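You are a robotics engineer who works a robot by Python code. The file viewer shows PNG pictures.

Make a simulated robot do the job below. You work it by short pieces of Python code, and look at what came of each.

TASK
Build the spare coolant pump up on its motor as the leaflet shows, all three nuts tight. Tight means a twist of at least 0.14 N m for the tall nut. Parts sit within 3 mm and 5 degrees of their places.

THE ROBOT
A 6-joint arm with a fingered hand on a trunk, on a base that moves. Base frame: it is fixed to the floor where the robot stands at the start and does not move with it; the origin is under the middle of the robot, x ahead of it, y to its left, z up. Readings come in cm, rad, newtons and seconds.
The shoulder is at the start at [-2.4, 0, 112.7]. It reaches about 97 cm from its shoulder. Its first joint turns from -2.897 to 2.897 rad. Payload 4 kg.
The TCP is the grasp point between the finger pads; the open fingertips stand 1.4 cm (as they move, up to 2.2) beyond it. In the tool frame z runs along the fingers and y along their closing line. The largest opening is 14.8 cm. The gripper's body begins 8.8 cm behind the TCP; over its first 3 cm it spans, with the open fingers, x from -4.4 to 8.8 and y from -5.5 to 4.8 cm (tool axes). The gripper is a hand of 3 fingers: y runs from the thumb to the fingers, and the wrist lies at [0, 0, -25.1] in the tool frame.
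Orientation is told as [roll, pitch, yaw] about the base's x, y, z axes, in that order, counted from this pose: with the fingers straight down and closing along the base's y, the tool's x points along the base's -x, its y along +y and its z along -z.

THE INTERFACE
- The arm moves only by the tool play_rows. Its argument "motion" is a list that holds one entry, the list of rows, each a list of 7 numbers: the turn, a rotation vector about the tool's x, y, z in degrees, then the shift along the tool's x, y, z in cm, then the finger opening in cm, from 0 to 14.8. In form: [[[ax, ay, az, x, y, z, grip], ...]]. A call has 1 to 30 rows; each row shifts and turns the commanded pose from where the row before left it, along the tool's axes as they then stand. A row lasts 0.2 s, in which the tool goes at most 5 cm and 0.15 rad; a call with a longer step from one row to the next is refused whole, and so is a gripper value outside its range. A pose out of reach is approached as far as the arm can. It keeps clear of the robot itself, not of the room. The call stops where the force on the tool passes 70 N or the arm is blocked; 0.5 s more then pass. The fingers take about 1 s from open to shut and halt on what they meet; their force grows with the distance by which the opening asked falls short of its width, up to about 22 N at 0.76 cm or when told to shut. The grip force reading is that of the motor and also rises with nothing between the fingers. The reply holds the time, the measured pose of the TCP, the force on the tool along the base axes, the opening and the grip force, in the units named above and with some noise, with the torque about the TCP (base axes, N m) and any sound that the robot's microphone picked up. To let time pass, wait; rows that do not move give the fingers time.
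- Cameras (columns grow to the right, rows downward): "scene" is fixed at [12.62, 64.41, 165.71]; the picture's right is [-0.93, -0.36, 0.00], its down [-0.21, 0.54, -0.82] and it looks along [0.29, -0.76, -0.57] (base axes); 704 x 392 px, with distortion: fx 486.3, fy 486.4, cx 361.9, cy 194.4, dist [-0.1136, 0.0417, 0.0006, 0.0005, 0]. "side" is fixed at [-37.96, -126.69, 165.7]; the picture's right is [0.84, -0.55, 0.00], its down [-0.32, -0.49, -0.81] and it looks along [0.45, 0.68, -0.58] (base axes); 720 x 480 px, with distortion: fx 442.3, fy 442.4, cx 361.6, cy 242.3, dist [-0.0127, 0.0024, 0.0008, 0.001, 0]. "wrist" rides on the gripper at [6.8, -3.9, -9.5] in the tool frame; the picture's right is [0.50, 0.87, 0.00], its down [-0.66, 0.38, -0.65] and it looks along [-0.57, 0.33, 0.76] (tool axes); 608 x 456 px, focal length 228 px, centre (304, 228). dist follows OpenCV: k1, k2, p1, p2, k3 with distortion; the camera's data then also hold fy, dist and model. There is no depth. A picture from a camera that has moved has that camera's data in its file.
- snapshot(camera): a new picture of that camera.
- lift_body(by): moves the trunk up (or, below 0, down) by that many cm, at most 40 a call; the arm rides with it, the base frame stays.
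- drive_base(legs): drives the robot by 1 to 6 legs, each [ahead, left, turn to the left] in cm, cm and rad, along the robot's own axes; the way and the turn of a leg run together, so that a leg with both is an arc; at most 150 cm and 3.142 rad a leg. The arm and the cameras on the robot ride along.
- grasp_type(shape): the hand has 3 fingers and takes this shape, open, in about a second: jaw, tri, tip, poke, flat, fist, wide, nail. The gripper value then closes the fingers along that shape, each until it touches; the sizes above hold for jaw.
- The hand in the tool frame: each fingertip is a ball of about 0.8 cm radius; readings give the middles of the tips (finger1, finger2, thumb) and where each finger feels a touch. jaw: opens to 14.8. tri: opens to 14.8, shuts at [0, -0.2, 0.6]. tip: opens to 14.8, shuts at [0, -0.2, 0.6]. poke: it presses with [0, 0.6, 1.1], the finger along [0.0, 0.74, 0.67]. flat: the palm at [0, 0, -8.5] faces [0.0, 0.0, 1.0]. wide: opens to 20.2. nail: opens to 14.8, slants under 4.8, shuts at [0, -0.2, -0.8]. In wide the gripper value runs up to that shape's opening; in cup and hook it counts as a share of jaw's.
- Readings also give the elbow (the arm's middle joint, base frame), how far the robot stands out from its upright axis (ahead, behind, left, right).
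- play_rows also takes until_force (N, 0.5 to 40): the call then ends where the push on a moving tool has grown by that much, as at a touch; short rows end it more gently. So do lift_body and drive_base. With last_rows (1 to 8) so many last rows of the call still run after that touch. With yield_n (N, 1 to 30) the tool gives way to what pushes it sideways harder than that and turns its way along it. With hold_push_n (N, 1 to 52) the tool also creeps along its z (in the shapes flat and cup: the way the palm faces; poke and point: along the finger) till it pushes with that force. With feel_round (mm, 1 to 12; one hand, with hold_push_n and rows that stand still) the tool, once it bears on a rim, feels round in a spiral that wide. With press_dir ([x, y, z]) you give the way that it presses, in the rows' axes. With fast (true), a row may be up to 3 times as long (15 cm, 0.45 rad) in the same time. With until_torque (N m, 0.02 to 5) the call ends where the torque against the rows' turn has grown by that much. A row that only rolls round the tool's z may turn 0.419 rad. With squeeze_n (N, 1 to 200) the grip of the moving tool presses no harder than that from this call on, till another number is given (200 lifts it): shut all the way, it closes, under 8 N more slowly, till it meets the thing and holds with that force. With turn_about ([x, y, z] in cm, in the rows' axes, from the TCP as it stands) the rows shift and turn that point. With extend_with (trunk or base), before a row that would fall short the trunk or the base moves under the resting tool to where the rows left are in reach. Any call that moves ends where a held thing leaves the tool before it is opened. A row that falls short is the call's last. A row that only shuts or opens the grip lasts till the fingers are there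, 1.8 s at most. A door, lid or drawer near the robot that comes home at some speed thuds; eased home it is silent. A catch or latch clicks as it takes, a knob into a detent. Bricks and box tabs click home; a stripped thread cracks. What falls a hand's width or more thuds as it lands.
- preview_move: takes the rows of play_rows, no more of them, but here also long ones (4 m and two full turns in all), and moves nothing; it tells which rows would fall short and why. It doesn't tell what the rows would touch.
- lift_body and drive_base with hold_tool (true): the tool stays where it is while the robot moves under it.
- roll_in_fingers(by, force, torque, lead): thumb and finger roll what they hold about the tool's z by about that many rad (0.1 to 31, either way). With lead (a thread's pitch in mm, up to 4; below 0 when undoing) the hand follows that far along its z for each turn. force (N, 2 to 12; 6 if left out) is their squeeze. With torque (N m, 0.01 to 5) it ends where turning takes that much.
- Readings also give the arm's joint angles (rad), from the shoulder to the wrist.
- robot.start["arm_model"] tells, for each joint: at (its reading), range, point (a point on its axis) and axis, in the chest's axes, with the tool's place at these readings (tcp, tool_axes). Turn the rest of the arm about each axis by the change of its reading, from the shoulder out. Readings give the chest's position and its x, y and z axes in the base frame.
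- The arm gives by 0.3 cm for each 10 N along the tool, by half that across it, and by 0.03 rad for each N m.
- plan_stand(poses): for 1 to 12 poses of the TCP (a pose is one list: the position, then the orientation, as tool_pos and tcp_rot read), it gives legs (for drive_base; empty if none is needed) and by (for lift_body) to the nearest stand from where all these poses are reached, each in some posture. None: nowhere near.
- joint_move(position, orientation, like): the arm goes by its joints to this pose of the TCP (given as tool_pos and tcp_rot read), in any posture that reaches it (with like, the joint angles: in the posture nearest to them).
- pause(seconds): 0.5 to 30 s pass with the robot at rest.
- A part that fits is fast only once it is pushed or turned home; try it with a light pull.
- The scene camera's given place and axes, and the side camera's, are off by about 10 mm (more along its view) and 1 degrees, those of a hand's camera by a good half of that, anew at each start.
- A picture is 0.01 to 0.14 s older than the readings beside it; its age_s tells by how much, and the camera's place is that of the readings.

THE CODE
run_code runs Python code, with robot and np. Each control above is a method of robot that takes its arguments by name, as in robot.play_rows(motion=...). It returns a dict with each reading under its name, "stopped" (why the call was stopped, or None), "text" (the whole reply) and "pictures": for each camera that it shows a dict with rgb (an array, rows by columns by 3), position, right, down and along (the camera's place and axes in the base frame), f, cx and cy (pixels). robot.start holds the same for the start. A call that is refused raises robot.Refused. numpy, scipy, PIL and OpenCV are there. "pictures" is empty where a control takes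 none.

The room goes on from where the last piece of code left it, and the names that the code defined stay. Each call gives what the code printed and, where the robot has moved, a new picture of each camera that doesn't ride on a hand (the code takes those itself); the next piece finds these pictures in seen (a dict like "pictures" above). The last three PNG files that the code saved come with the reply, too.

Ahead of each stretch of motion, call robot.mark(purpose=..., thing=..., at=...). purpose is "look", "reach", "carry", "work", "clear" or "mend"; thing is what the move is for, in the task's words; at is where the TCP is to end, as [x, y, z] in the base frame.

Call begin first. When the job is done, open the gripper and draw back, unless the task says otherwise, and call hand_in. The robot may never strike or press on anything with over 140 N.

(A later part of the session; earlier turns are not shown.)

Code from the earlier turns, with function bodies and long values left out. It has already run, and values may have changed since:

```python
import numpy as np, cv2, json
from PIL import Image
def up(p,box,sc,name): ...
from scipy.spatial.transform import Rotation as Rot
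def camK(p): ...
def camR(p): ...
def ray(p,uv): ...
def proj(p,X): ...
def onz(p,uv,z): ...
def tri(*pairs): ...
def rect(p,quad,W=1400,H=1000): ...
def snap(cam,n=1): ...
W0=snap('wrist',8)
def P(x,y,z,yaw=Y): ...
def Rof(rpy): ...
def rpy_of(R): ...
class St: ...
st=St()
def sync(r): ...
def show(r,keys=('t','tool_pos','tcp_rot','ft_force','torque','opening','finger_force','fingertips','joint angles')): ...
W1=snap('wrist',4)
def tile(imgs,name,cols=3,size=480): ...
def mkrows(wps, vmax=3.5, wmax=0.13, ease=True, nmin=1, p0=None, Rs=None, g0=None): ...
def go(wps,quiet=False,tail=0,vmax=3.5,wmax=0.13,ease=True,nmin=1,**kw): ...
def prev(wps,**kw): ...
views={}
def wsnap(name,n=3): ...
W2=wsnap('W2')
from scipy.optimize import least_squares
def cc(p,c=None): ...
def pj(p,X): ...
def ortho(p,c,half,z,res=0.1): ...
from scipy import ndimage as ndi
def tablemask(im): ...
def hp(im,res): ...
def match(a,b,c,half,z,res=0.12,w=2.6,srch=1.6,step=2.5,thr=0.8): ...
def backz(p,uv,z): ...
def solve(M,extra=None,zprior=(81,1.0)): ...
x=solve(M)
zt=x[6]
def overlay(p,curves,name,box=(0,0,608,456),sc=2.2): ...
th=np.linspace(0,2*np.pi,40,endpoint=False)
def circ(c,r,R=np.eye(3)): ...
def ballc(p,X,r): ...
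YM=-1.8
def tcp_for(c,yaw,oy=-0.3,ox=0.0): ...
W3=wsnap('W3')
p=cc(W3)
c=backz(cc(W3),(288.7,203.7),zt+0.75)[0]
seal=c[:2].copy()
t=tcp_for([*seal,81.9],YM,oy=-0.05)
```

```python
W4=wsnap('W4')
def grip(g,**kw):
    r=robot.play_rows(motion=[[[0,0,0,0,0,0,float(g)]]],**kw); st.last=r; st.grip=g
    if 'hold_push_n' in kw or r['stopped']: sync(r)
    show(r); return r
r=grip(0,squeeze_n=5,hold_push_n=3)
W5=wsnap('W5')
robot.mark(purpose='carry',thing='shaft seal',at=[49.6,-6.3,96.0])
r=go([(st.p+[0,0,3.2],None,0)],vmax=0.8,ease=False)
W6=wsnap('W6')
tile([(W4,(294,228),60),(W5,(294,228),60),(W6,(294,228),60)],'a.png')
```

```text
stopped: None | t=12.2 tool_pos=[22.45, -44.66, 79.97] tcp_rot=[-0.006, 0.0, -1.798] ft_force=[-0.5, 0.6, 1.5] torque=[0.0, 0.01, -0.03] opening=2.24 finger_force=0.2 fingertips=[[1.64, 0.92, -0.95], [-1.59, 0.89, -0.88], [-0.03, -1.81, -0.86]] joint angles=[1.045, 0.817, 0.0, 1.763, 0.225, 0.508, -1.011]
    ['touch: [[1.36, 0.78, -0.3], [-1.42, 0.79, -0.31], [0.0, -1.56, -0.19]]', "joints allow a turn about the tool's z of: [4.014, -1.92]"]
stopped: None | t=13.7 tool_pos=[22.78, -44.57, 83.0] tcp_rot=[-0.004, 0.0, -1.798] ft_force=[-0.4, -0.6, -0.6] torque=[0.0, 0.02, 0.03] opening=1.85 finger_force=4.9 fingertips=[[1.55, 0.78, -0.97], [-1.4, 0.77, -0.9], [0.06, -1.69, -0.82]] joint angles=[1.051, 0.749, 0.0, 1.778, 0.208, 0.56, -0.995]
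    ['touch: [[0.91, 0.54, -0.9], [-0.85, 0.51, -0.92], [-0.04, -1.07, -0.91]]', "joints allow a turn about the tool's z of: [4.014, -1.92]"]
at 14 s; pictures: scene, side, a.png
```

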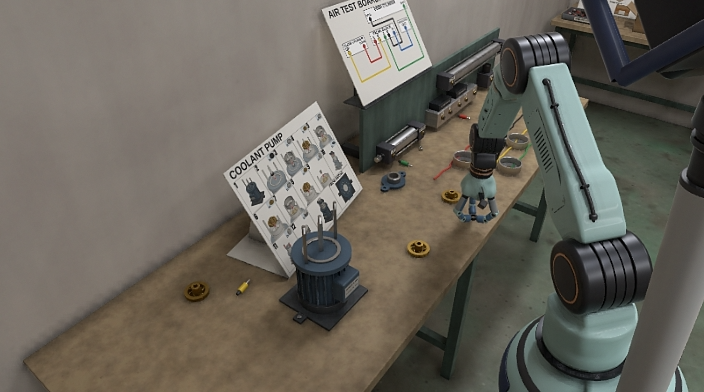

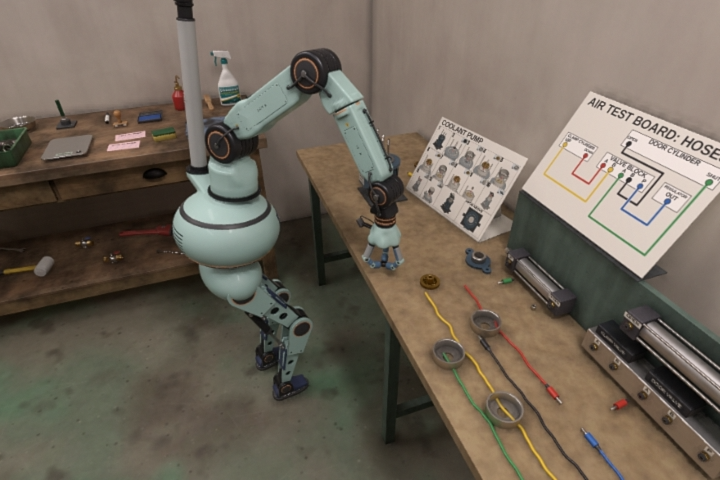

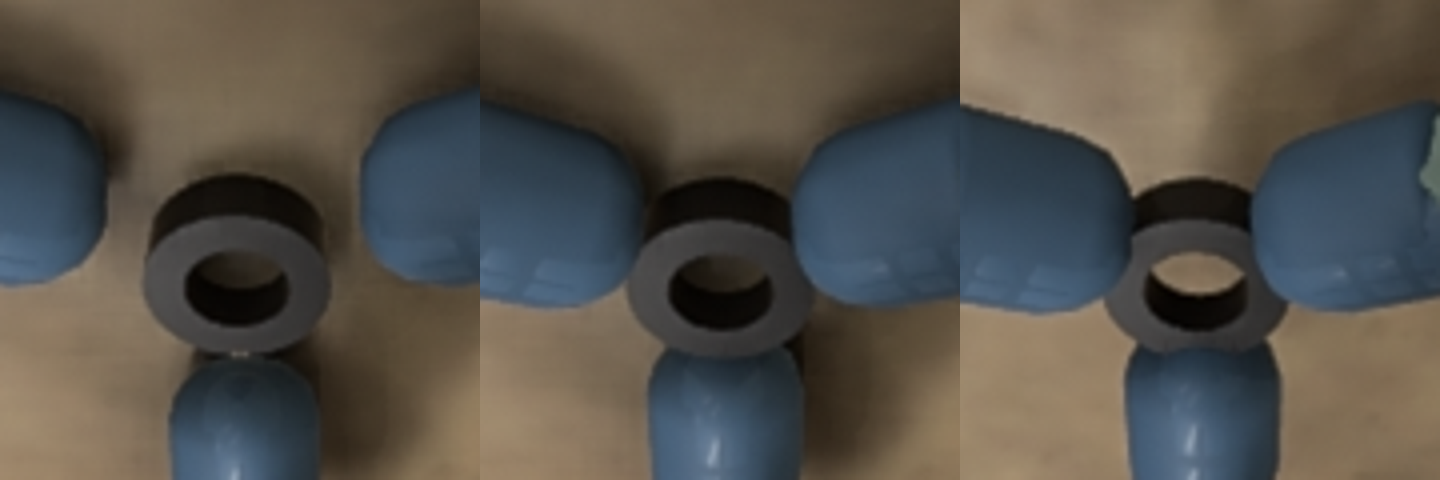

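```python
M=[]
for a,b in (('W0','W1'),('W1','W2'),('W1','W3'),('W2','W3'),('W2','W6'),('W1','W6'),('W1','W4'),('W0','W3')):
    m=match(a,b,(33,-44),34,zt,thr=0.75); print(a,b,len(m)); M+=m
x=solve(M,zprior=(80.0,0.02)); cal=x[:6].copy(); zt=80.0
def sample(p,uv):
    f=p['rgb'].astype(np.float32)
    return np.stack([ndi.map_coordinates(f[...,k],[uv[...,1],uv[...,0]],order=1,mode='nearest') for k in range(3)],-1)
def edgefit(items,x0,iters=4,rng=3.0,verbose=True,prior=None,gmin=3):
    # items(x) -> list of (view, Nx3 curve points, closed curve order, mask or None); fits x so that the curves lie on picture edges
    x=np.array(x0,float)
    for it in range(iters):
        obs=[]
        for k,(p,X,mk) in enumerate(items(x)):
            uv=pj(p,X)[0]; t=np.roll(uv,-1,0)-np.roll(uv,1,0); t/=np.linalg.norm(t,axis=1)[:,None]; nn=np.c_[t[:,1],-t[:,0]]
            sr=np.arange(-rng,rng+.01,0.1) if it<2 else np.arange(-1.5,1.51,0.1)
            q=uv[:,None]+nn[:,None]*sr[None,:,None]
            gr=np.linalg.norm(sample(p,q+nn[:,None]*0.6)-sample(p,q-nn[:,None]*0.6),axis=-1)
            gr=ndi.gaussian_filter1d(gr,3,axis=1,mode='nearest')
            j=gr.argmax(1); ok=(j>0)&(j<len(sr)-1)&(gr.max(1)>gmin)
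            if mk is not None: ok&=mk
            obs.append((q[np.arange(len(j)),j],nn,ok))
        def res(y):
            o=[(((pj(p,X)[0]-e)*nn).sum(1))[ok] for (p,X,mk),(e,nn,ok) in zip(items(y),obs)]
            if prior: o.append(prior(y))
            return np.concatenate(o)
        o=least_squares(res,x,loss='cauchy',f_scale=0.4); x=o.x
    if verbose: print('fit',np.round(x,3).tolist(),'n',len(o.fun),'med',round(float(np.median(abs(o.fun))),3))
    return x
p4=cc(W4);p3=cc(W3)
c=backz(p4,(292.8,238.7),80.75)[0];print(c,backz(p3,(288.7,203.7),80.75))
def arc(p,c,a0):  # the part of a circle that faces the camera
    d=(p['position']-c)[:2];d/=np.linalg.norm(d);return np.cos(th)*d[0]+np.sin(th)*d[1]>a0
def it_(x): 
    o=[]
    for p in (p4,p3): o+=[(p,circ([x[0],x[1],80+x[2]],x[3]),None),(p,circ([x[0],x[1],80+x[2]],x[4]),None),(p,circ([x[0],x[1],80],x[3]),arc(p,c,0.3))]
    return o
xs=edgefit(it_,[c[0],c[1],0.75,1.05,0.57])
overlay(p4,[(pj(p,X)[0],(255,0,0)) for p,X,m in it_(xs)[:3]]+[(ballc(p4,p4['tp']+p4['tR']@t,0.8),(255,255,0)) for t in p4['tips']],'a.png',(220,170,370,300),7)
```

```text
W0 W1 111
W1 W2 43
W1 W3 25
W2 W3 26
W2 W6 23
W1 W6 23
W1 W4 21
W0 W3 1
cal [0.001, 0.0042, 0.001, 0.4228, -0.4198, 1.0548, 80.0018] sd [0.0009, 0.0011, 0.0012, 0.0598, 0.0524, 0.043, 0.0201] rms 0.4649373827206892
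[ 22.46 -44.42  80.75] [[ 22.59 -44.52  80.75]]
fit [22.563, -44.828, 0.405, 1.144, 0.635] n 163 med 0.305
at 14 s; pictures: a.png
```

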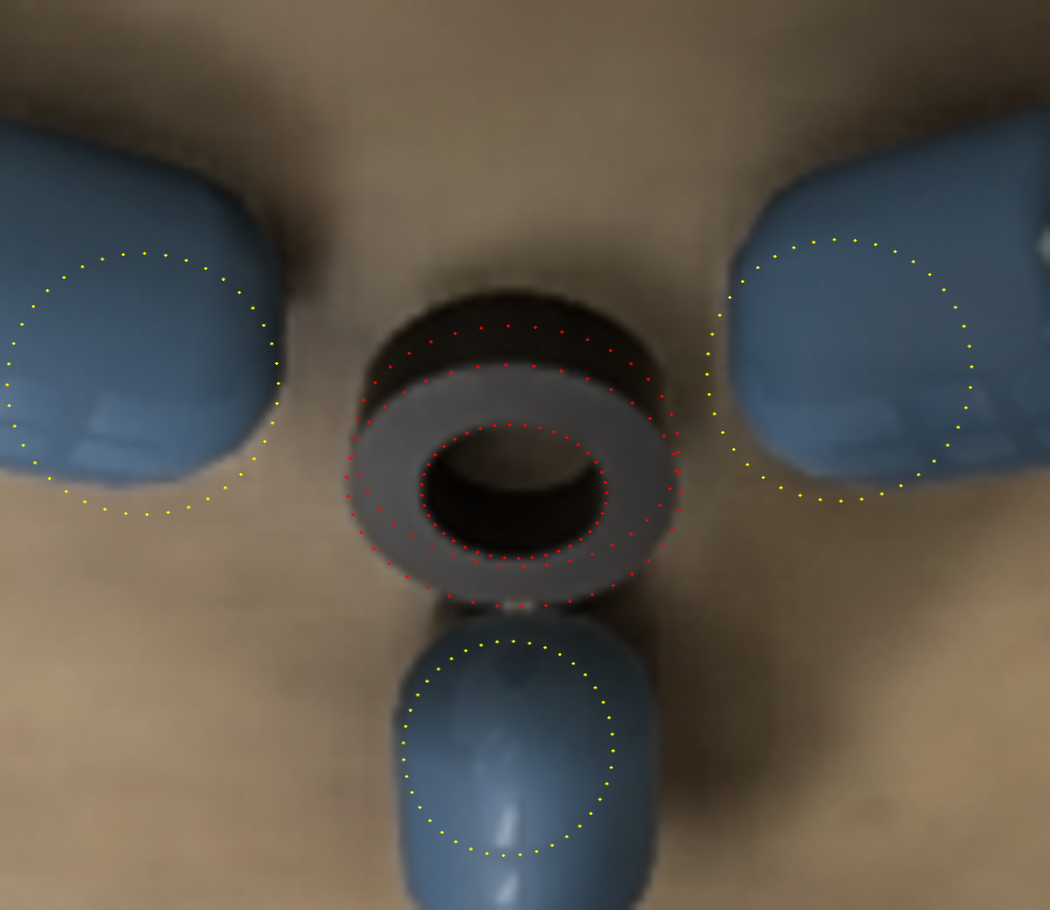

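```python
for k,p in views.items():
    print(k,p['tp'],p['position'],p['tR'].T@(p['position']-p['tp']),np.round(Rot.from_matrix((camR(p)@p['tR'])@(camR(W1)@W1['tR']).T).as_rotvec(),4).tolist())
groups={}
for a,ua,b,ub,q in M: groups.setdefault((a,b),[]).append((*ua,*ub))
for (a,b),g in groups.items():
    g=np.array(g);d=backz(cc(views[a]),g[:,:2],80)-backz(cc(views[b]),g[:,2:],80)
    print(a,b,len(g),np.median(d,0),d.std(0))
for k in range(4):
    rr=robot.snapshot(camera='wrist'); q=rr['pictures']['wrist']; print(q['position'],np.round(q['along'],4).tolist(),rr.get('tool_pos'))
```

```text
W0 [-20.07 -26.74 122.28] [-26.76 -30.67 131.73] [ 6.67 -3.95 -9.46] [-0.0014, 0.0024, -0.0024]
W1 [ 23.24 -37.46 101.09] [ 17.65 -32.01 110.44] [ 6.75 -3.95 -9.34] [0.0, 0.0, 0.0]
W2 [ 22.58 -37.48  86.57] [ 20.35 -30.04  95.9 ] [ 6.75 -3.89 -9.31] [0.0038, 0.0002, -0.0026]
W2b [ 22.58 -37.48  86.57] [ 20.35 -30.04  95.9 ] [ 6.75 -3.89 -9.31] [0.0038, 0.0002, -0.0026]
W3 [ 22.8  -44.56  82.7 ] [ 20.75 -37.14  92.21] [ 6.77 -3.73 -9.49] [0.0039, 0.0009, -0.0003]
W4 [ 22.46 -44.67  79.99] [ 20.31 -37.17  89.4 ] [ 6.83 -3.83 -9.39] [0.0028, 0.002, -0.0032]
W5 [ 22.45 -44.66  79.97] [ 20.29 -37.17  89.37] [ 6.81 -3.85 -9.38] [0.0032, 0.0008, -0.0017]
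W6 [ 22.78 -44.57  83.  ] [ 20.46 -37.23  92.44] [ 6.63 -3.95 -9.42] [0.0029, 0.0026, -0.0004]
W0 W1 111 [ 0.02 -0.05  0.  ] [0.06 0.05 0.  ]
W1 W2 43 [-0.04  0.06  0.  ] [0.03 0.09 0.  ]
W1 W3 25 [-0.   0.1  0. ] [0.06 0.02 0.  ]
W2 W3 26 [0.05 0.11 0.  ] [0.06 0.1  0.  ]
W2 W6 23 [0.08 0.02 0.  ] [0.09 0.11 0.  ]
W1 W6 23 [0.03 0.02 0.  ] [0.09 0.03 0.  ]
W1 W4 21 [ 0.1  -0.09  0.  ] [0.08 0.09 0.  ]
W0 W3 1 [0.03 0.06 0.  ] [0. 0. 0.]
[ 20.46 -37.23  92.44] [0.1867, -0.6265, -0.7567] None
[ 20.46 -37.23  92.44] [0.1867, -0.6265, -0.7567] None
[ 20.46 -37.23  92.44] [0.1867, -0.6265, -0.7567] None
[ 20.46 -37.23  92.44] [0.1867, -0.6265, -0.7567] None
at 14 s; pictures: none, as the robot has not moved
```

```python
Rc0=np.mean([camR(p)@p['tR'] for p in views.values()],0);U,_,Vt=np.linalg.svd(Rc0);Rc0=U@Vt
c0=np.array([6.8,-3.9,-9.5])
for p in views.values():
    p['pos_pic']=np.array(p['position']);p['R_pic']=camR(p)
def usepose(mode):
    for p in views.values():
        if 'pos_pic' not in p: p['pos_pic']=np.array(p['position']);p['R_pic']=camR(p)
        if mode=='tool': p['position']=p['tp']+p['tR']@c0; p['right'],p['down'],p['along']=Rc0@p['tR'].T
        else: p['position']=p['pos_pic'].copy(); p['right'],p['down'],p['along']=p['R_pic']
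for mode in ('tool','pic'):
    usepose(mode); x=solve(M,zprior=(80.0,0.02))
    for (a,b),g in groups.items():
        g=np.array(g);d=backz(cc(views[a],x[:6]),g[:,:2],80)-backz(cc(views[b],x[:6]),g[:,2:],80)
        print('  ',a,b,len(g),np.median(d,0),d.std(0))
    print(backz(cc(W4,x[:6]),(292.8,238.7),80.8),backz(cc(W3,x[:6]),(288.7,203.7),80.8),backz(cc(W2,x[:6]),(275.0,244.1),80.8), (Rc0.T@x[3:6]))
```

```text
cal [0.0097, 0.0039, 0.0003, 0.2277, -0.1309, 0.8231, 80.0012] sd [0.0012, 0.0012, 0.0013, 0.072, 0.0609, 0.0462, 0.02] rms 0.7958782907041838
   W0 W1 111 [-0.02 -0.02  0.  ] [0.14 0.1  0.  ]
   W1 W2 43 [-0.03  0.09  0.  ] [0.04 0.07 0.  ]
   W1 W3 25 [ 0.17 -0.16  0.  ] [0.13 0.12 0.  ]
   W2 W3 26 [ 0.2  -0.17  0.  ] [0.12 0.07 0.  ]
   W2 W6 23 [-0.06 -0.16  0.  ] [0.05 0.05 0.  ]
   W1 W6 23 [-0.09 -0.12  0.  ] [0.06 0.09 0.  ]
   W1 W4 21 [0.13 0.32 0.  ] [0.05 0.12 0.  ]
   W0 W3 1 [0.54 0.06 0.  ] [0. 0. 0.]
[[ 22.28 -44.82  80.8 ]] [[ 22.26 -44.64  80.8 ]] [[ 22.45 -44.72  80.8 ]] [-0.27  0.42  0.71]
cal [0.001, 0.0042, 0.001, 0.4228, -0.4198, 1.0548, 80.0018] sd [0.0009, 0.0011, 0.0012, 0.0598, 0.0524, 0.043, 0.0201] rms 0.4649373761622972
   W0 W1 111 [ 0.02 -0.05  0.  ] [0.06 0.05 0.  ]
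   W1 W2 43 [-0.04  0.06  0.  ] [0.03 0.09 0.  ]
   W1 W3 25 [-0.   0.1  0. ] [0.06 0.02 0.  ]
   W2 W3 26 [0.05 0.11 0.  ] [0.06 0.1  0.  ]
   W2 W6 23 [0.08 0.02 0.  ] [0.09 0.11 0.  ]
   W1 W6 23 [0.03 0.02 0.  ] [0.09 0.03 0.  ]
   W1 W4 21 [ 0.1  -0.09  0.  ] [0.08 0.09 0.  ]
   W0 W3 1 [0.03 0.06 0.  ] [0. 0. 0.]
[[ 22.45 -44.38  80.8 ]] [[ 22.58 -44.49  80.8 ]] [[ 22.64 -44.38  80.8 ]] [-0.11  0.55  1.07]
at 14 s; pictures: none, as the robot has not moved
```

```python
usepose('pic')
YM=-0.756
sync(st.last)
r=go([([25.5,-41,93],-1.55,0),([33,-30,103.5],-1.1,0),([41,-19,107],YM,0)],vmax=3.2,wmax=0.11)
W7=wsnap('W7',6); Image.fromarray(W7['rgb'][::-1,::-1]).resize((1520,1140),Image.BICUBIC).save('a.png')
```

```text
stopped: None | t=17.2 tool_pos=[40.69, -19.0, 107.14] tcp_rot=[0.004, -0.003, -0.76] ft_force=[0.6, -0.9, -0.1] torque=[-0.02, 0.01, -0.02] opening=1.82 finger_force=4.7 fingertips=[[1.38, 0.81, -0.91], [-1.47, 0.84, -0.79], [0.06, -1.69, -0.82]] joint angles=[0.443, 0.206, 0.0, 1.794, 0.07, 1.023, -1.288]
    ['touch: [[0.92, 0.39, -0.92], [-0.94, 0.5, -0.9], [-0.07, -1.11, -0.85]]', "joints allow a turn about the tool's z of: [4.189, -1.571]"]
at 17 s; pictures: scene, side, a.png
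```

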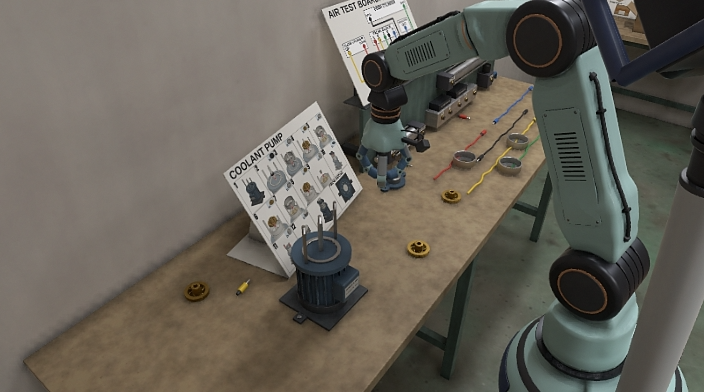

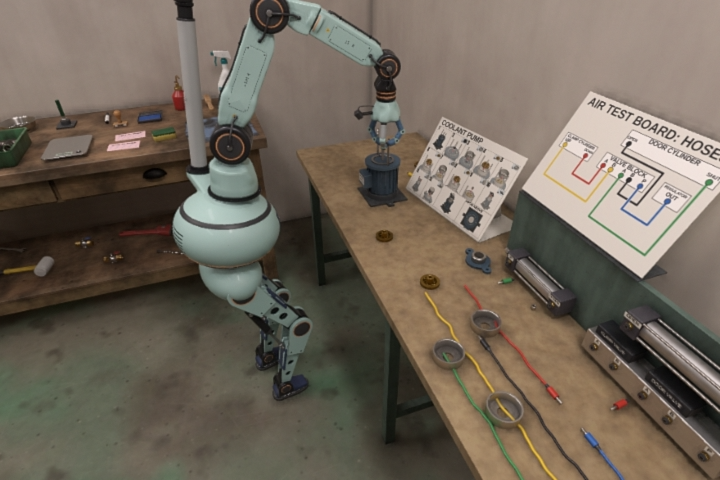

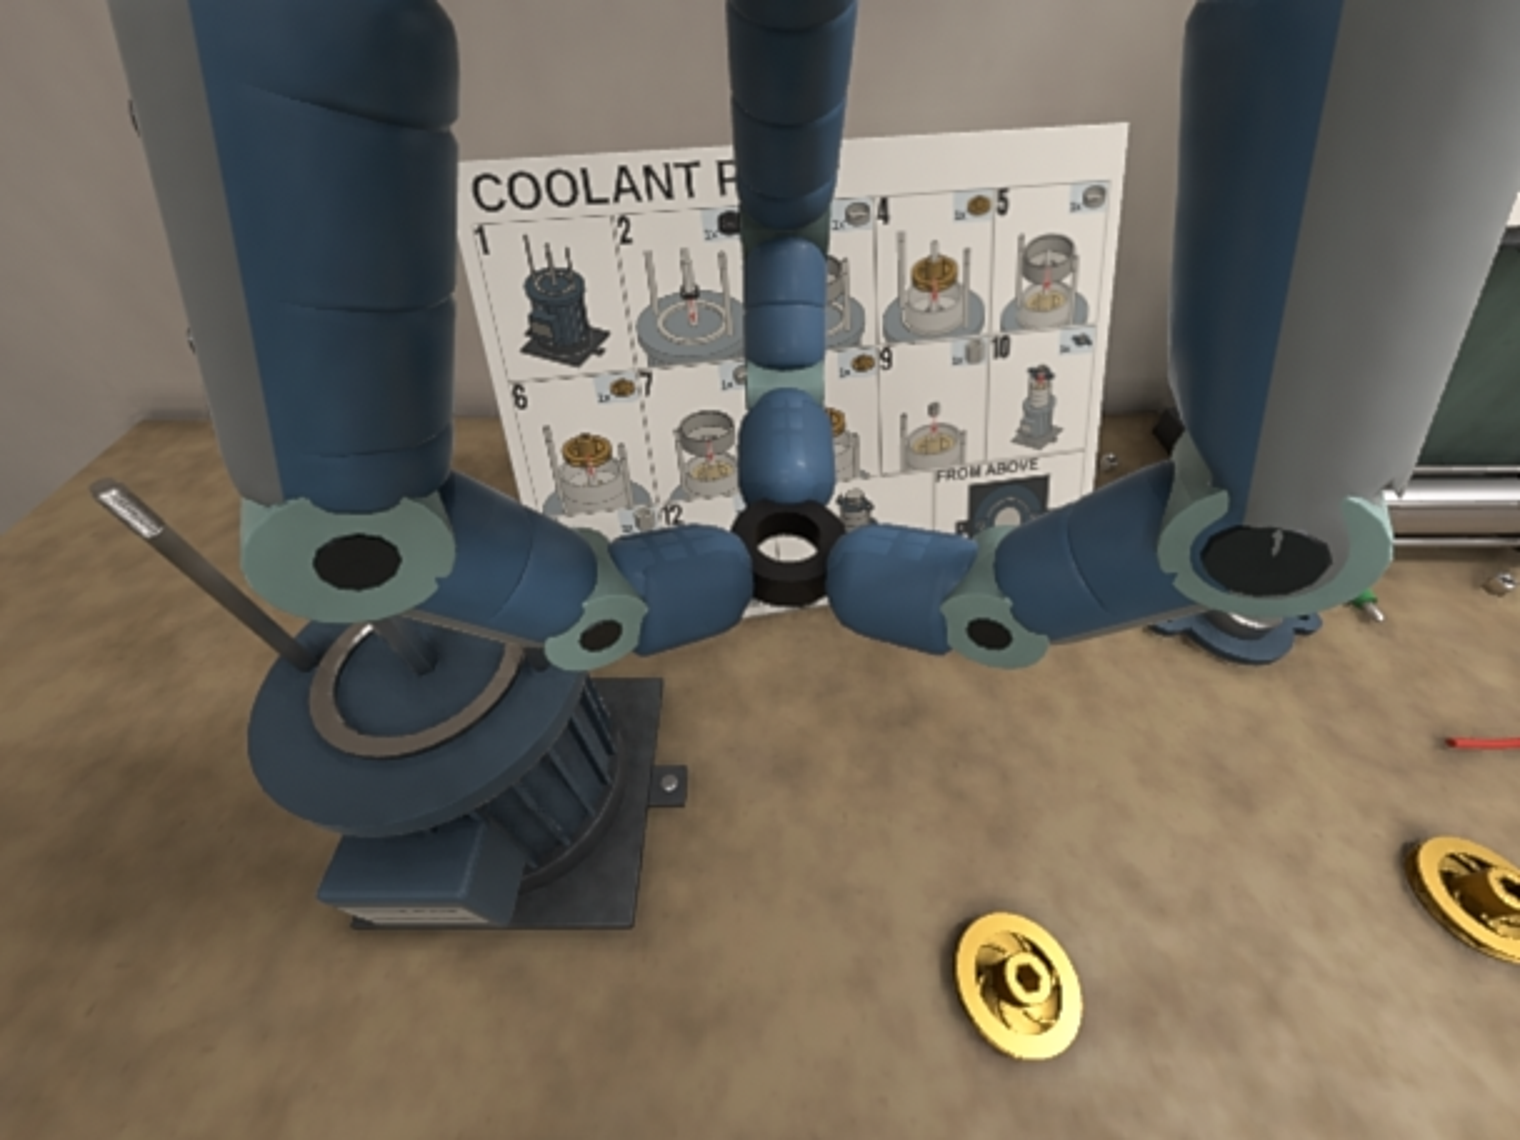

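```python
F7=W7['rgb'][::-1,::-1]
up(F7,(180,45,460,250),5.4,'a.png')
p7=cc(W7)
def fl(u,v,sc=2.5): return (607-((u+.5)/sc-.5),455-((v+.5)/sc-.5))
print('shaftbase',tri((p7,fl(425,668)),(cc(W0),(254.0,330.5))))
print('studLtop',tri((p7,fl(102,486)),(cc(W0),(262.3,367.5))))
print('studLbase',backz(p7,fl(308,662),94.5), 'studRbase',backz(p7,fl(537,664),94.5),backz(p7,fl(425,668),94.5))
print('plate',backz(p7,[fl(633,924),fl(662,680),fl(352,924)],80.6))
print('nut2',tri((p7,fl(1110,462)),(cc(W1),(365.5,318.5))),backz(p7,fl(1110,462),80.5))
print('nut1',tri((p7,fl(1501,583)),(cc(W1),(250.7,318.5))),backz(p7,fl(1501,583),80.7))
```

```text
shaftbase (array([49.57, -5.87, 94.07]), [0.12, 0.12])
studLtop (array([ 50.87,  -0.8 , 104.3 ]), [0.04, 0.04])
studLbase [[50.86 -0.95 94.5 ]] studRbase [[ 48.44 -10.54  94.5 ]] [[49.36 -5.9  94.5 ]]
plate [[ 40.69 -11.52  80.6 ]
 [ 54.88 -14.78  80.6 ]
 [ 44.13   2.93  80.6 ]]
nut2 (array([ 67.85, -58.99,  80.92]), [0.13, 0.13]) [[ 68.59 -59.69  80.5 ]]
nut1 (array([ 47.87, -79.6 ,  80.65]), [0.04, 0.04]) [[ 47.99 -79.65  80.7 ]]
at 17 s; pictures: a.png
```

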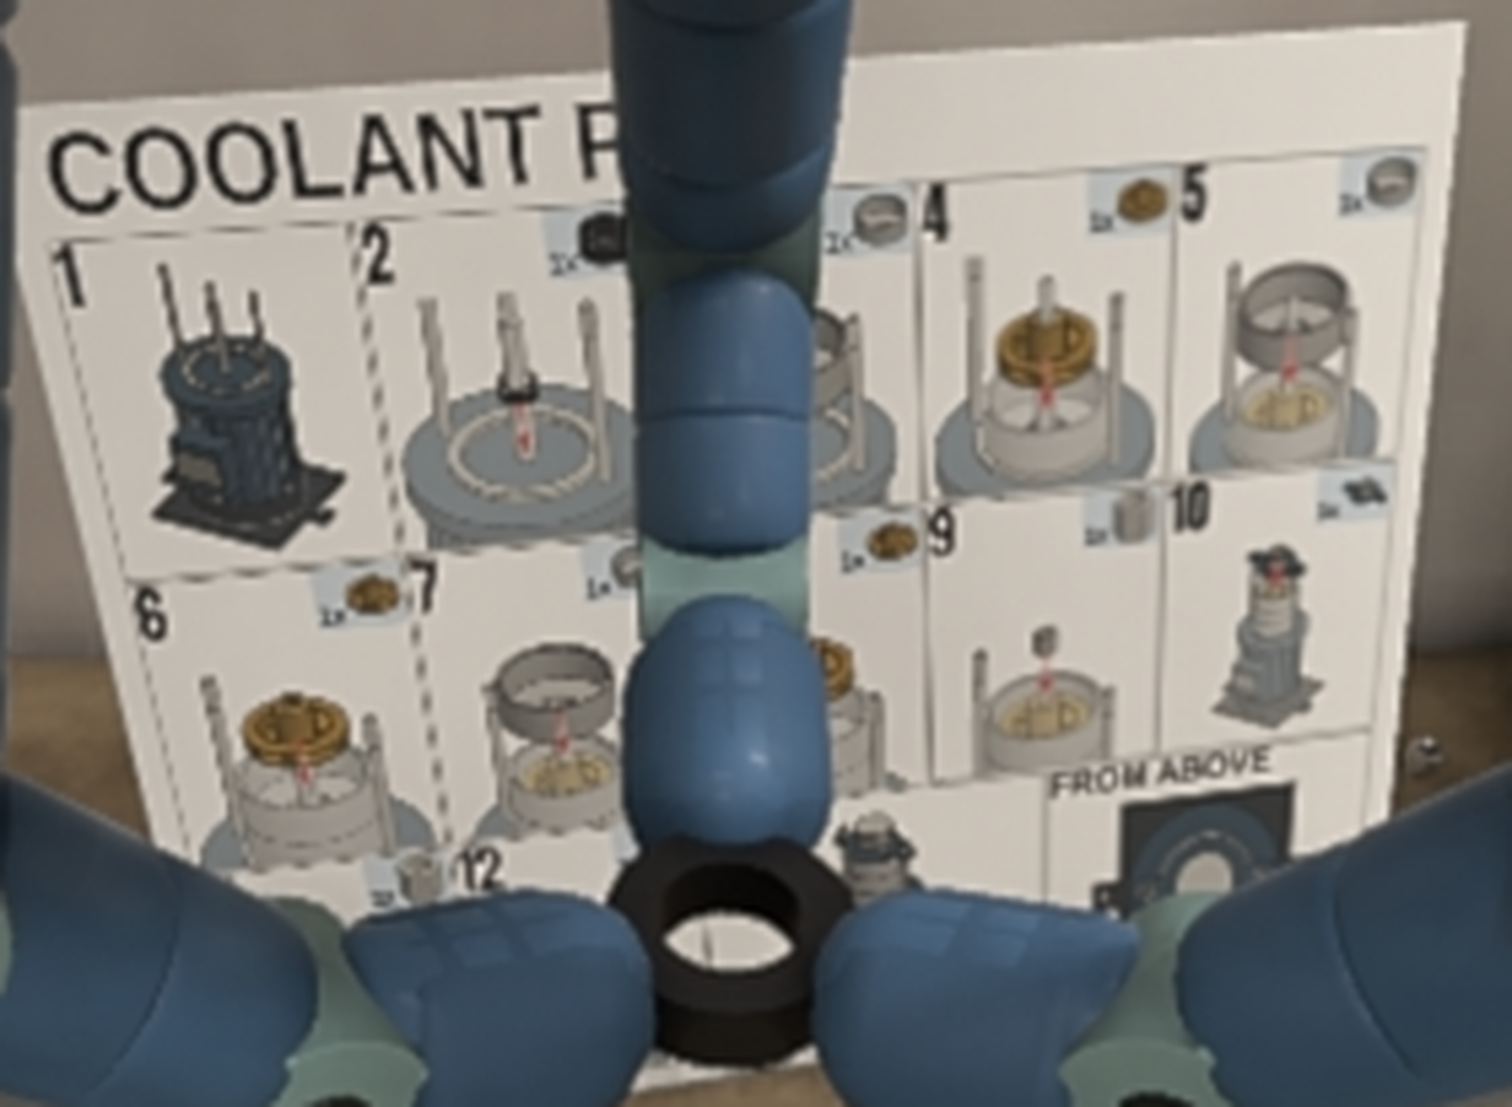

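```python
sync(st.last)
r=go([([49.5,-5.9,106.9],YM,0)],vmax=3.0,tail=1)
W8=wsnap('W8',6); Image.fromarray(W8['rgb'][::-1,::-1]).resize((1520,1140),Image.BICUBIC).save('a.png')
up(W8,(204,40,404,280),5,'b.png')
```

```text
stopped: None | t=19.0 tool_pos=[49.47, -5.84, 106.75] tcp_rot=[-0.002, -0.001, -0.75] ft_force=[-0.5, -0.8, 0.7] torque=[-0.02, -0.01, -0.02] opening=1.82 finger_force=4.7 fingertips=[[1.38, 0.81, -0.91], [-1.47, 0.84, -0.79], [0.06, -1.69, -0.82]] joint angles=[0.117, 0.325, 0.0, 1.6, 0.014, 1.087, -0.942]
    ['touch: [[0.91, 0.6, -0.9], [-0.88, 0.51, -0.86], [0.06, -1.11, -0.96]]', "joints allow a turn about the tool's z of: [3.84, -1.92]"]
at 19 s; pictures: scene, side, a.png, b.png
```

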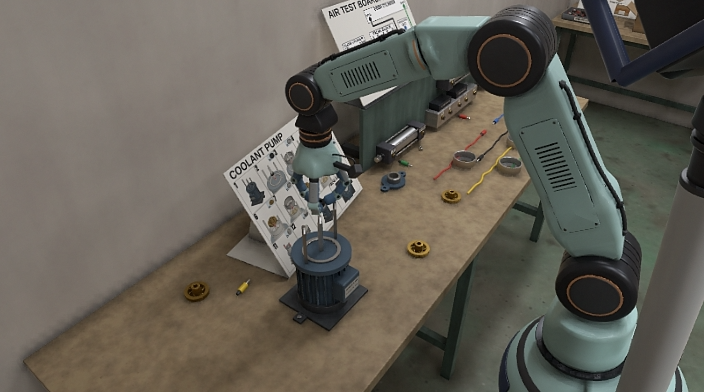

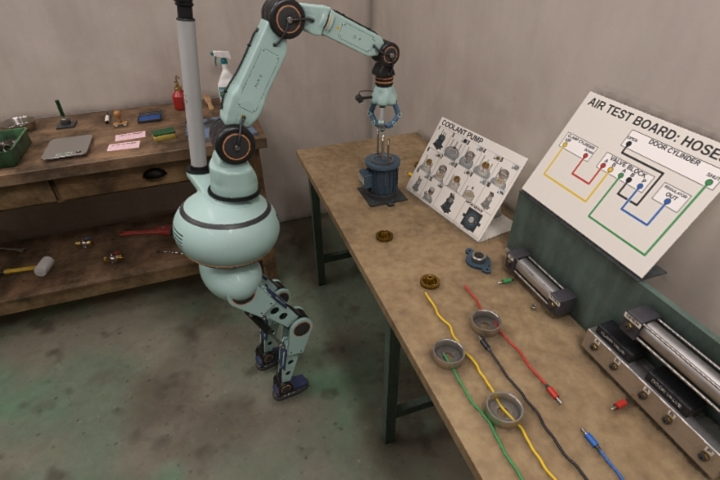

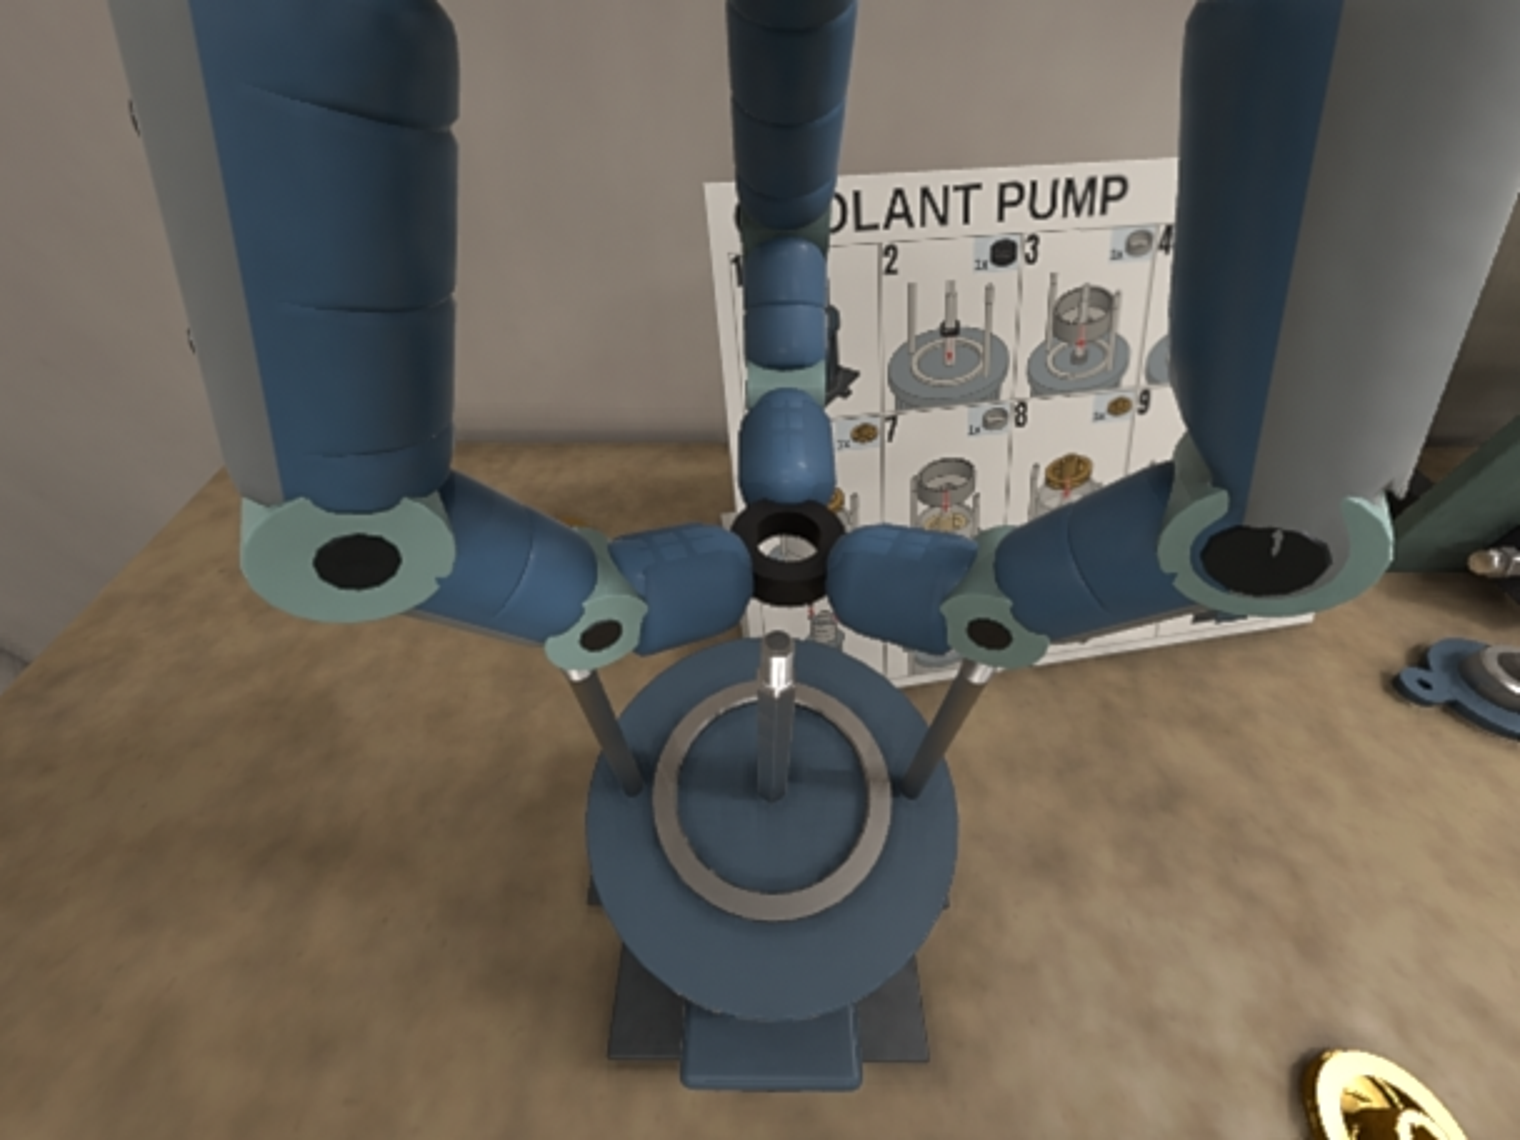

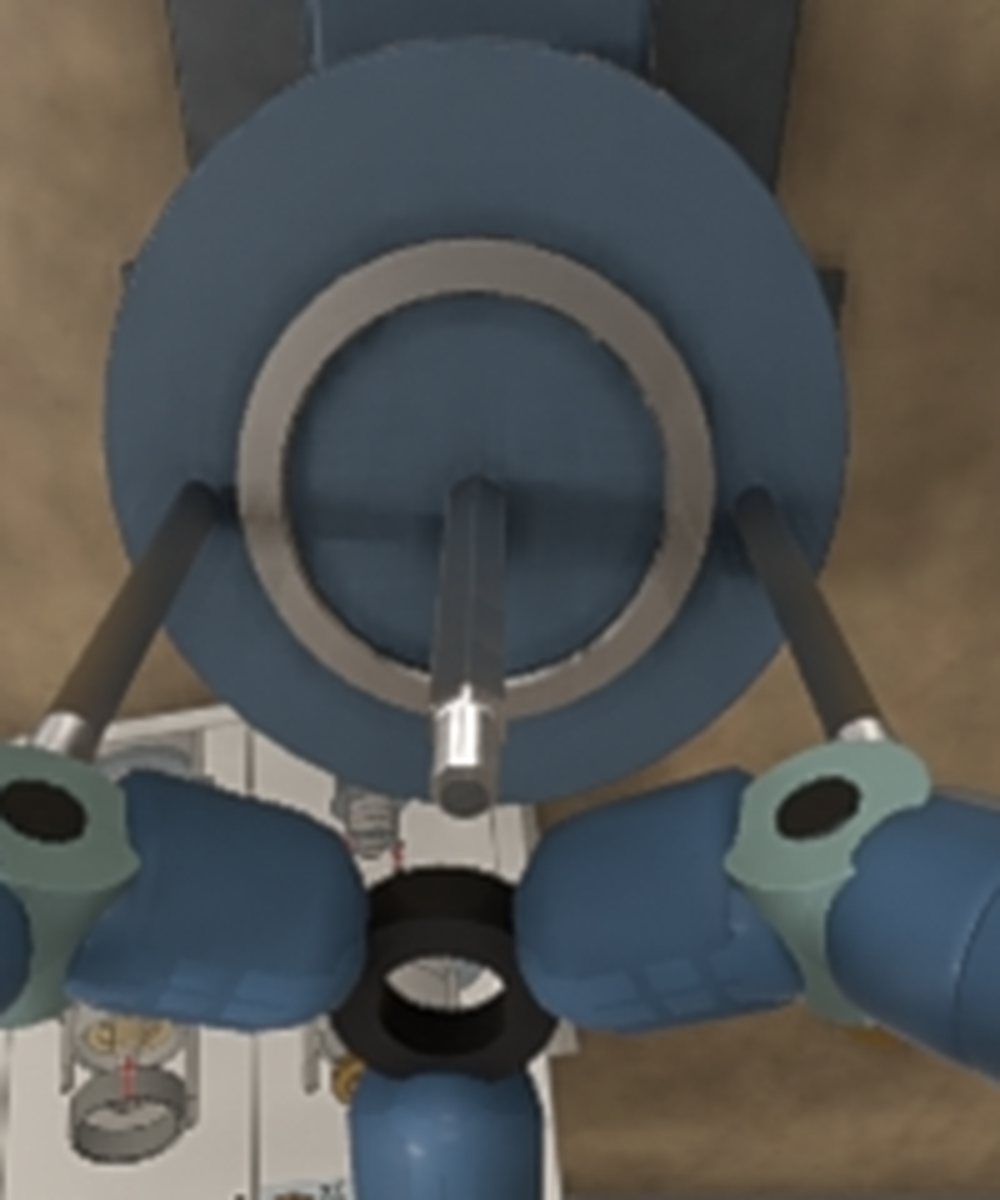

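```python
p8=cc(W8);p7=cc(W7)
def vis(p,X,fn):
    uv=pj(p,X)[0]; return fn(uv[:,0],uv[:,1])
def it_(x):
    o=[]
    for p,fn in ((p8,lambda u,v:(v<190)&~((abs(u-298)<9)&(v>140))),(p7,lambda u,v:(v<195))):
        for r_,z_ in ((x[3],x[2]),(x[4],x[2]+x[6]),(x[5],x[2]+x[6])):
            X=circ([x[0],x[1],z_],r_); o.append((p,X,vis(p,X,fn)))
    return o
xm=edgefit(it_,[49.6,-5.85,94.1,6.5,4.2,3.35,0.2],iters=6,prior=lambda y:np.array([(y[6]-0.2)/0.5]))
overlay(p8,[(pj(p,X)[0],(255,0,0)) for p,X,m in it_(xm)[:3]],'a.png',(204,40,404,280),5)
overlay(p7,[(pj(p,X)[0],(255,0,0)) for p,X,m in it_(xm)[3:]],'b.png',(340,100,540,280),5)
def zon(p,uv,xy):
    o=least_squares(lambda z:pj(p,[xy[0],xy[1],z[0]])[0][0]-np.array(uv),[100.]); return o.x[0],o.fun
def b2(u,v): return (204+(u+.5)/5-.5,40+(v+.5)/5-.5)
print('tip',zon(p8,b2(464,795),xm[:2]),'shoulder',zon(p8,b2(467,718),xm[:2]),'base',zon(p8,b2(476,503),xm[:2]))
print('studs',backz(p8,[b2(203,503),b2(750,505)],xm[2]))
```

```text
fit [49.527, -5.898, 94.505, 6.558, 4.179, 3.427, 0.409] n 169 med 0.267
tip (np.float64(103.96715547960888), array([0.17, 0.01])) shoulder (np.float64(102.18954658258758), array([0.18, 0.01])) base (np.float64(94.58126850646023), array([0.08, 0.  ]))
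studs [[ 48.46 -10.69  94.51]
 [ 50.69  -1.11  94.51]]
at 19 s; pictures: a.png, b.png
```

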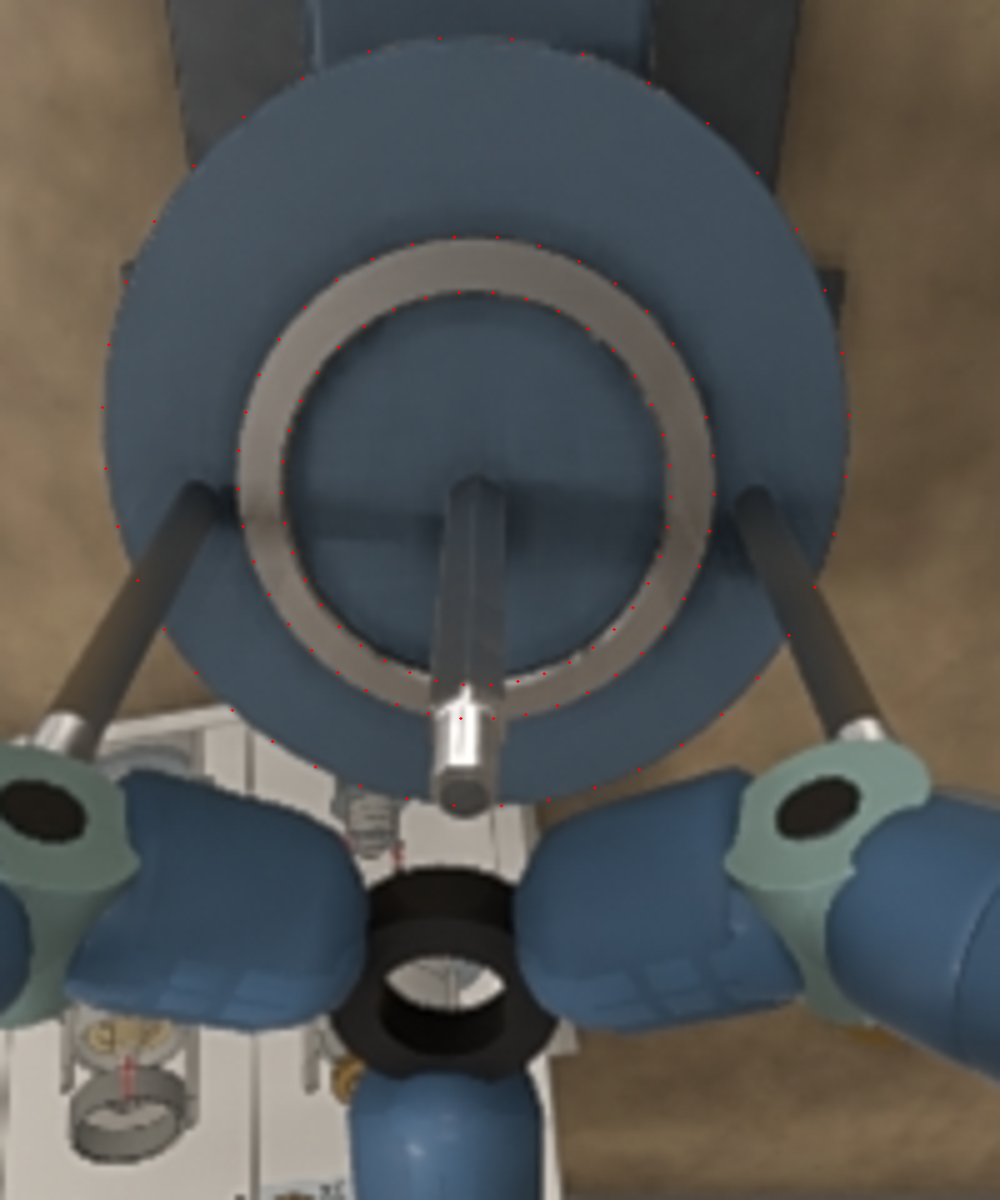

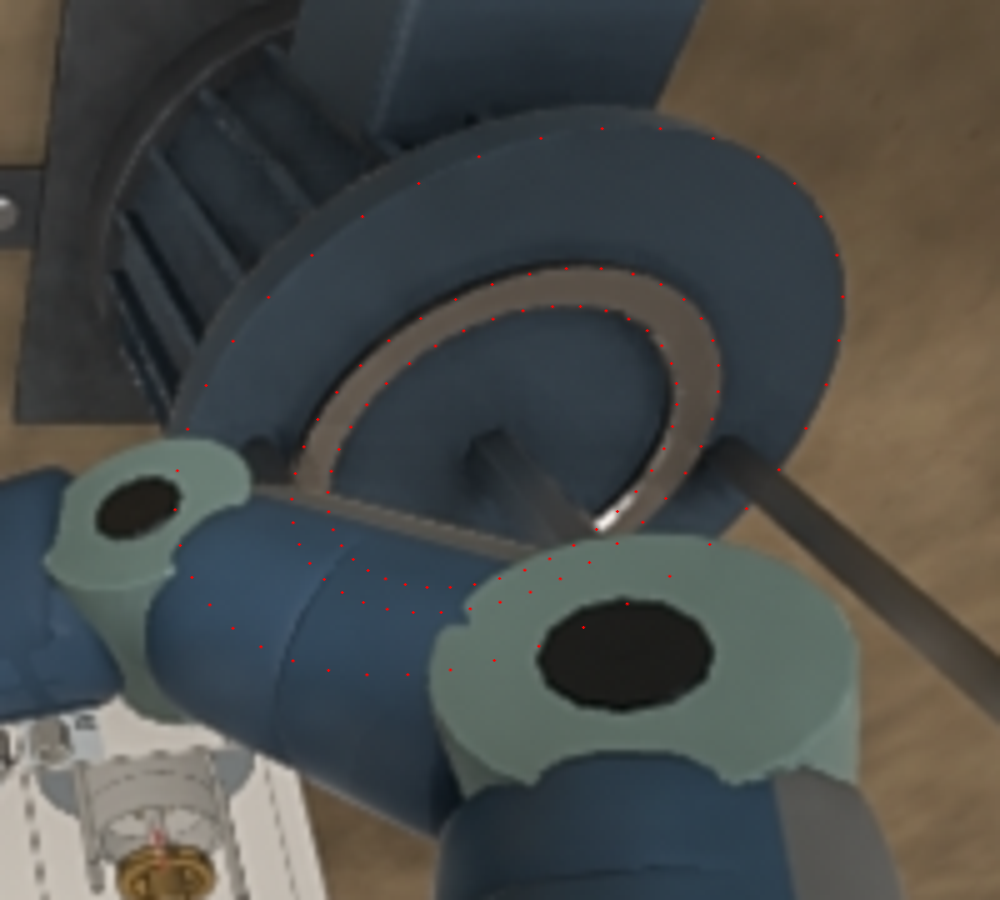

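```python
AX=np.array([49.53,-5.90]);ZF=94.5
def toolframe(p):  # tool pose as the picture's own camera data give it
    R=p['R_pic'].T@Rc0 if 'R_pic' in p else camR(p).T@Rc0
    pos=p['pos_pic'] if 'pos_pic' in p else np.array(p['position'])
    return pos-R@c0,R
usepose('pic')
p4=cc(W4)
def it_(x): return [(p4,circ([x[0],x[1],80+x[2]],x[3]),None),(p4,circ([x[0],x[1],80+x[2]],x[4]),None),(p4,circ([x[0],x[1],80],x[3]),arc(p4,c,0.3)),(p4,circ([x[0],x[1],80],x[4]),~arc(p4,c,-0.6))]
xs=edgefit(it_,[22.45,-44.4,0.8,1.08,0.6])
p6=cc(W6);t6,R6=toolframe(W6)
def it_(x):
    cT=t6+R6@x[:3];cB=t6+R6@(x[:3]+[0,0,xs[2]])
    return [(p6,circ(cT,xs[3]),arc(p6,cT,0.85)|(~arc(p6,cT,-0.1)&arc(p6,cT,-0.8))),(p6,circ(cT,xs[4]),None),(p6,circ(cB,xs[3]),arc(p6,cT,0.85)),(p6,circ(cB,xs[4]),~arc(p6,cT,-0.6))]
xh=edgefit(it_,[0,0,-0.85])
overlay(p6,[(pj(p,X)[0],(255,0,0)) for p,X,m in it_(xh)],'a.png',(250,190,340,280),10)
t8,R8=toolframe(W8);print(t8,rpy_of(R8).round(4).tolist(),t8+R8@xh, st.p)
```

```text
fit [22.492, -44.572, 0.675, 1.106, 0.613] n 106 med 0.123
fit [0.142, -0.092, -0.926] n 75 med 0.219
[ 49.52  -5.99 106.74] [-0.0041, -0.0007, -0.749] [ 49.36  -5.95 107.67] [ 49.5  -5.9 106.9]
at 19 s; pictures: a.png
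```

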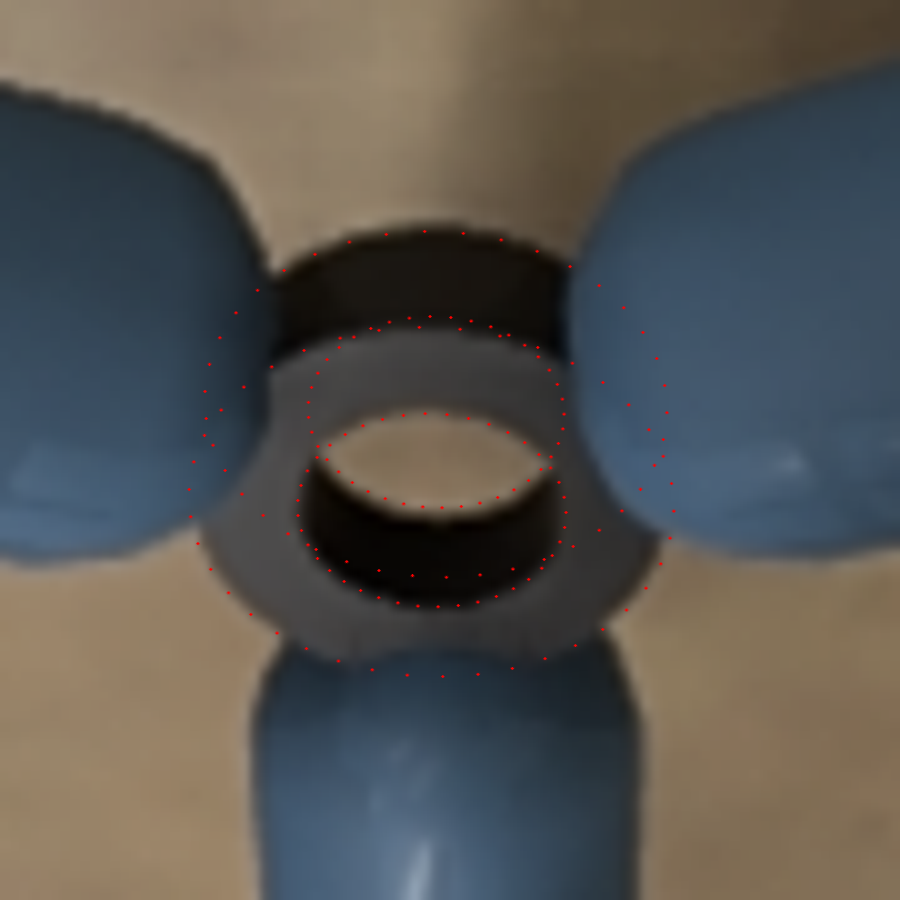

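```python
t=st.p+[0.11,0.06,0]
r=go([([t[0],t[1],105.0],None,0),([t[0],t[1],103.1],None,0)],vmax=0.5,ease=False,until_force=3)
W9=wsnap('W9',4); up(W9,(234,160,354,280),8,'a.png'); print(toolframe(W9)[0])
```

```text
stopped: None | t=21.0 tool_pos=[49.58, -5.73, 102.93] tcp_rot=[0.0, -0.001, -0.75] ft_force=[-1.1, -0.5, -0.4] torque=[0.01, 0.0, 0.0] opening=1.82 finger_force=4.9 fingertips=[[1.38, 0.81, -0.91], [-1.42, 0.84, -0.93], [0.06, -1.69, -0.82]] joint angles=[0.115, 0.368, 0.0, 1.649, 0.016, 0.993, -0.942]
    ['touch: [[0.92, 0.5, -0.89], [-0.9, 0.52, -0.87], [0.02, -1.09, -0.94]]', "joints allow a turn about the tool's z of: [3.84, -1.92]"]
[ 49.57  -5.78 103.05]
at 21 s; pictures: scene, side, a.png
```

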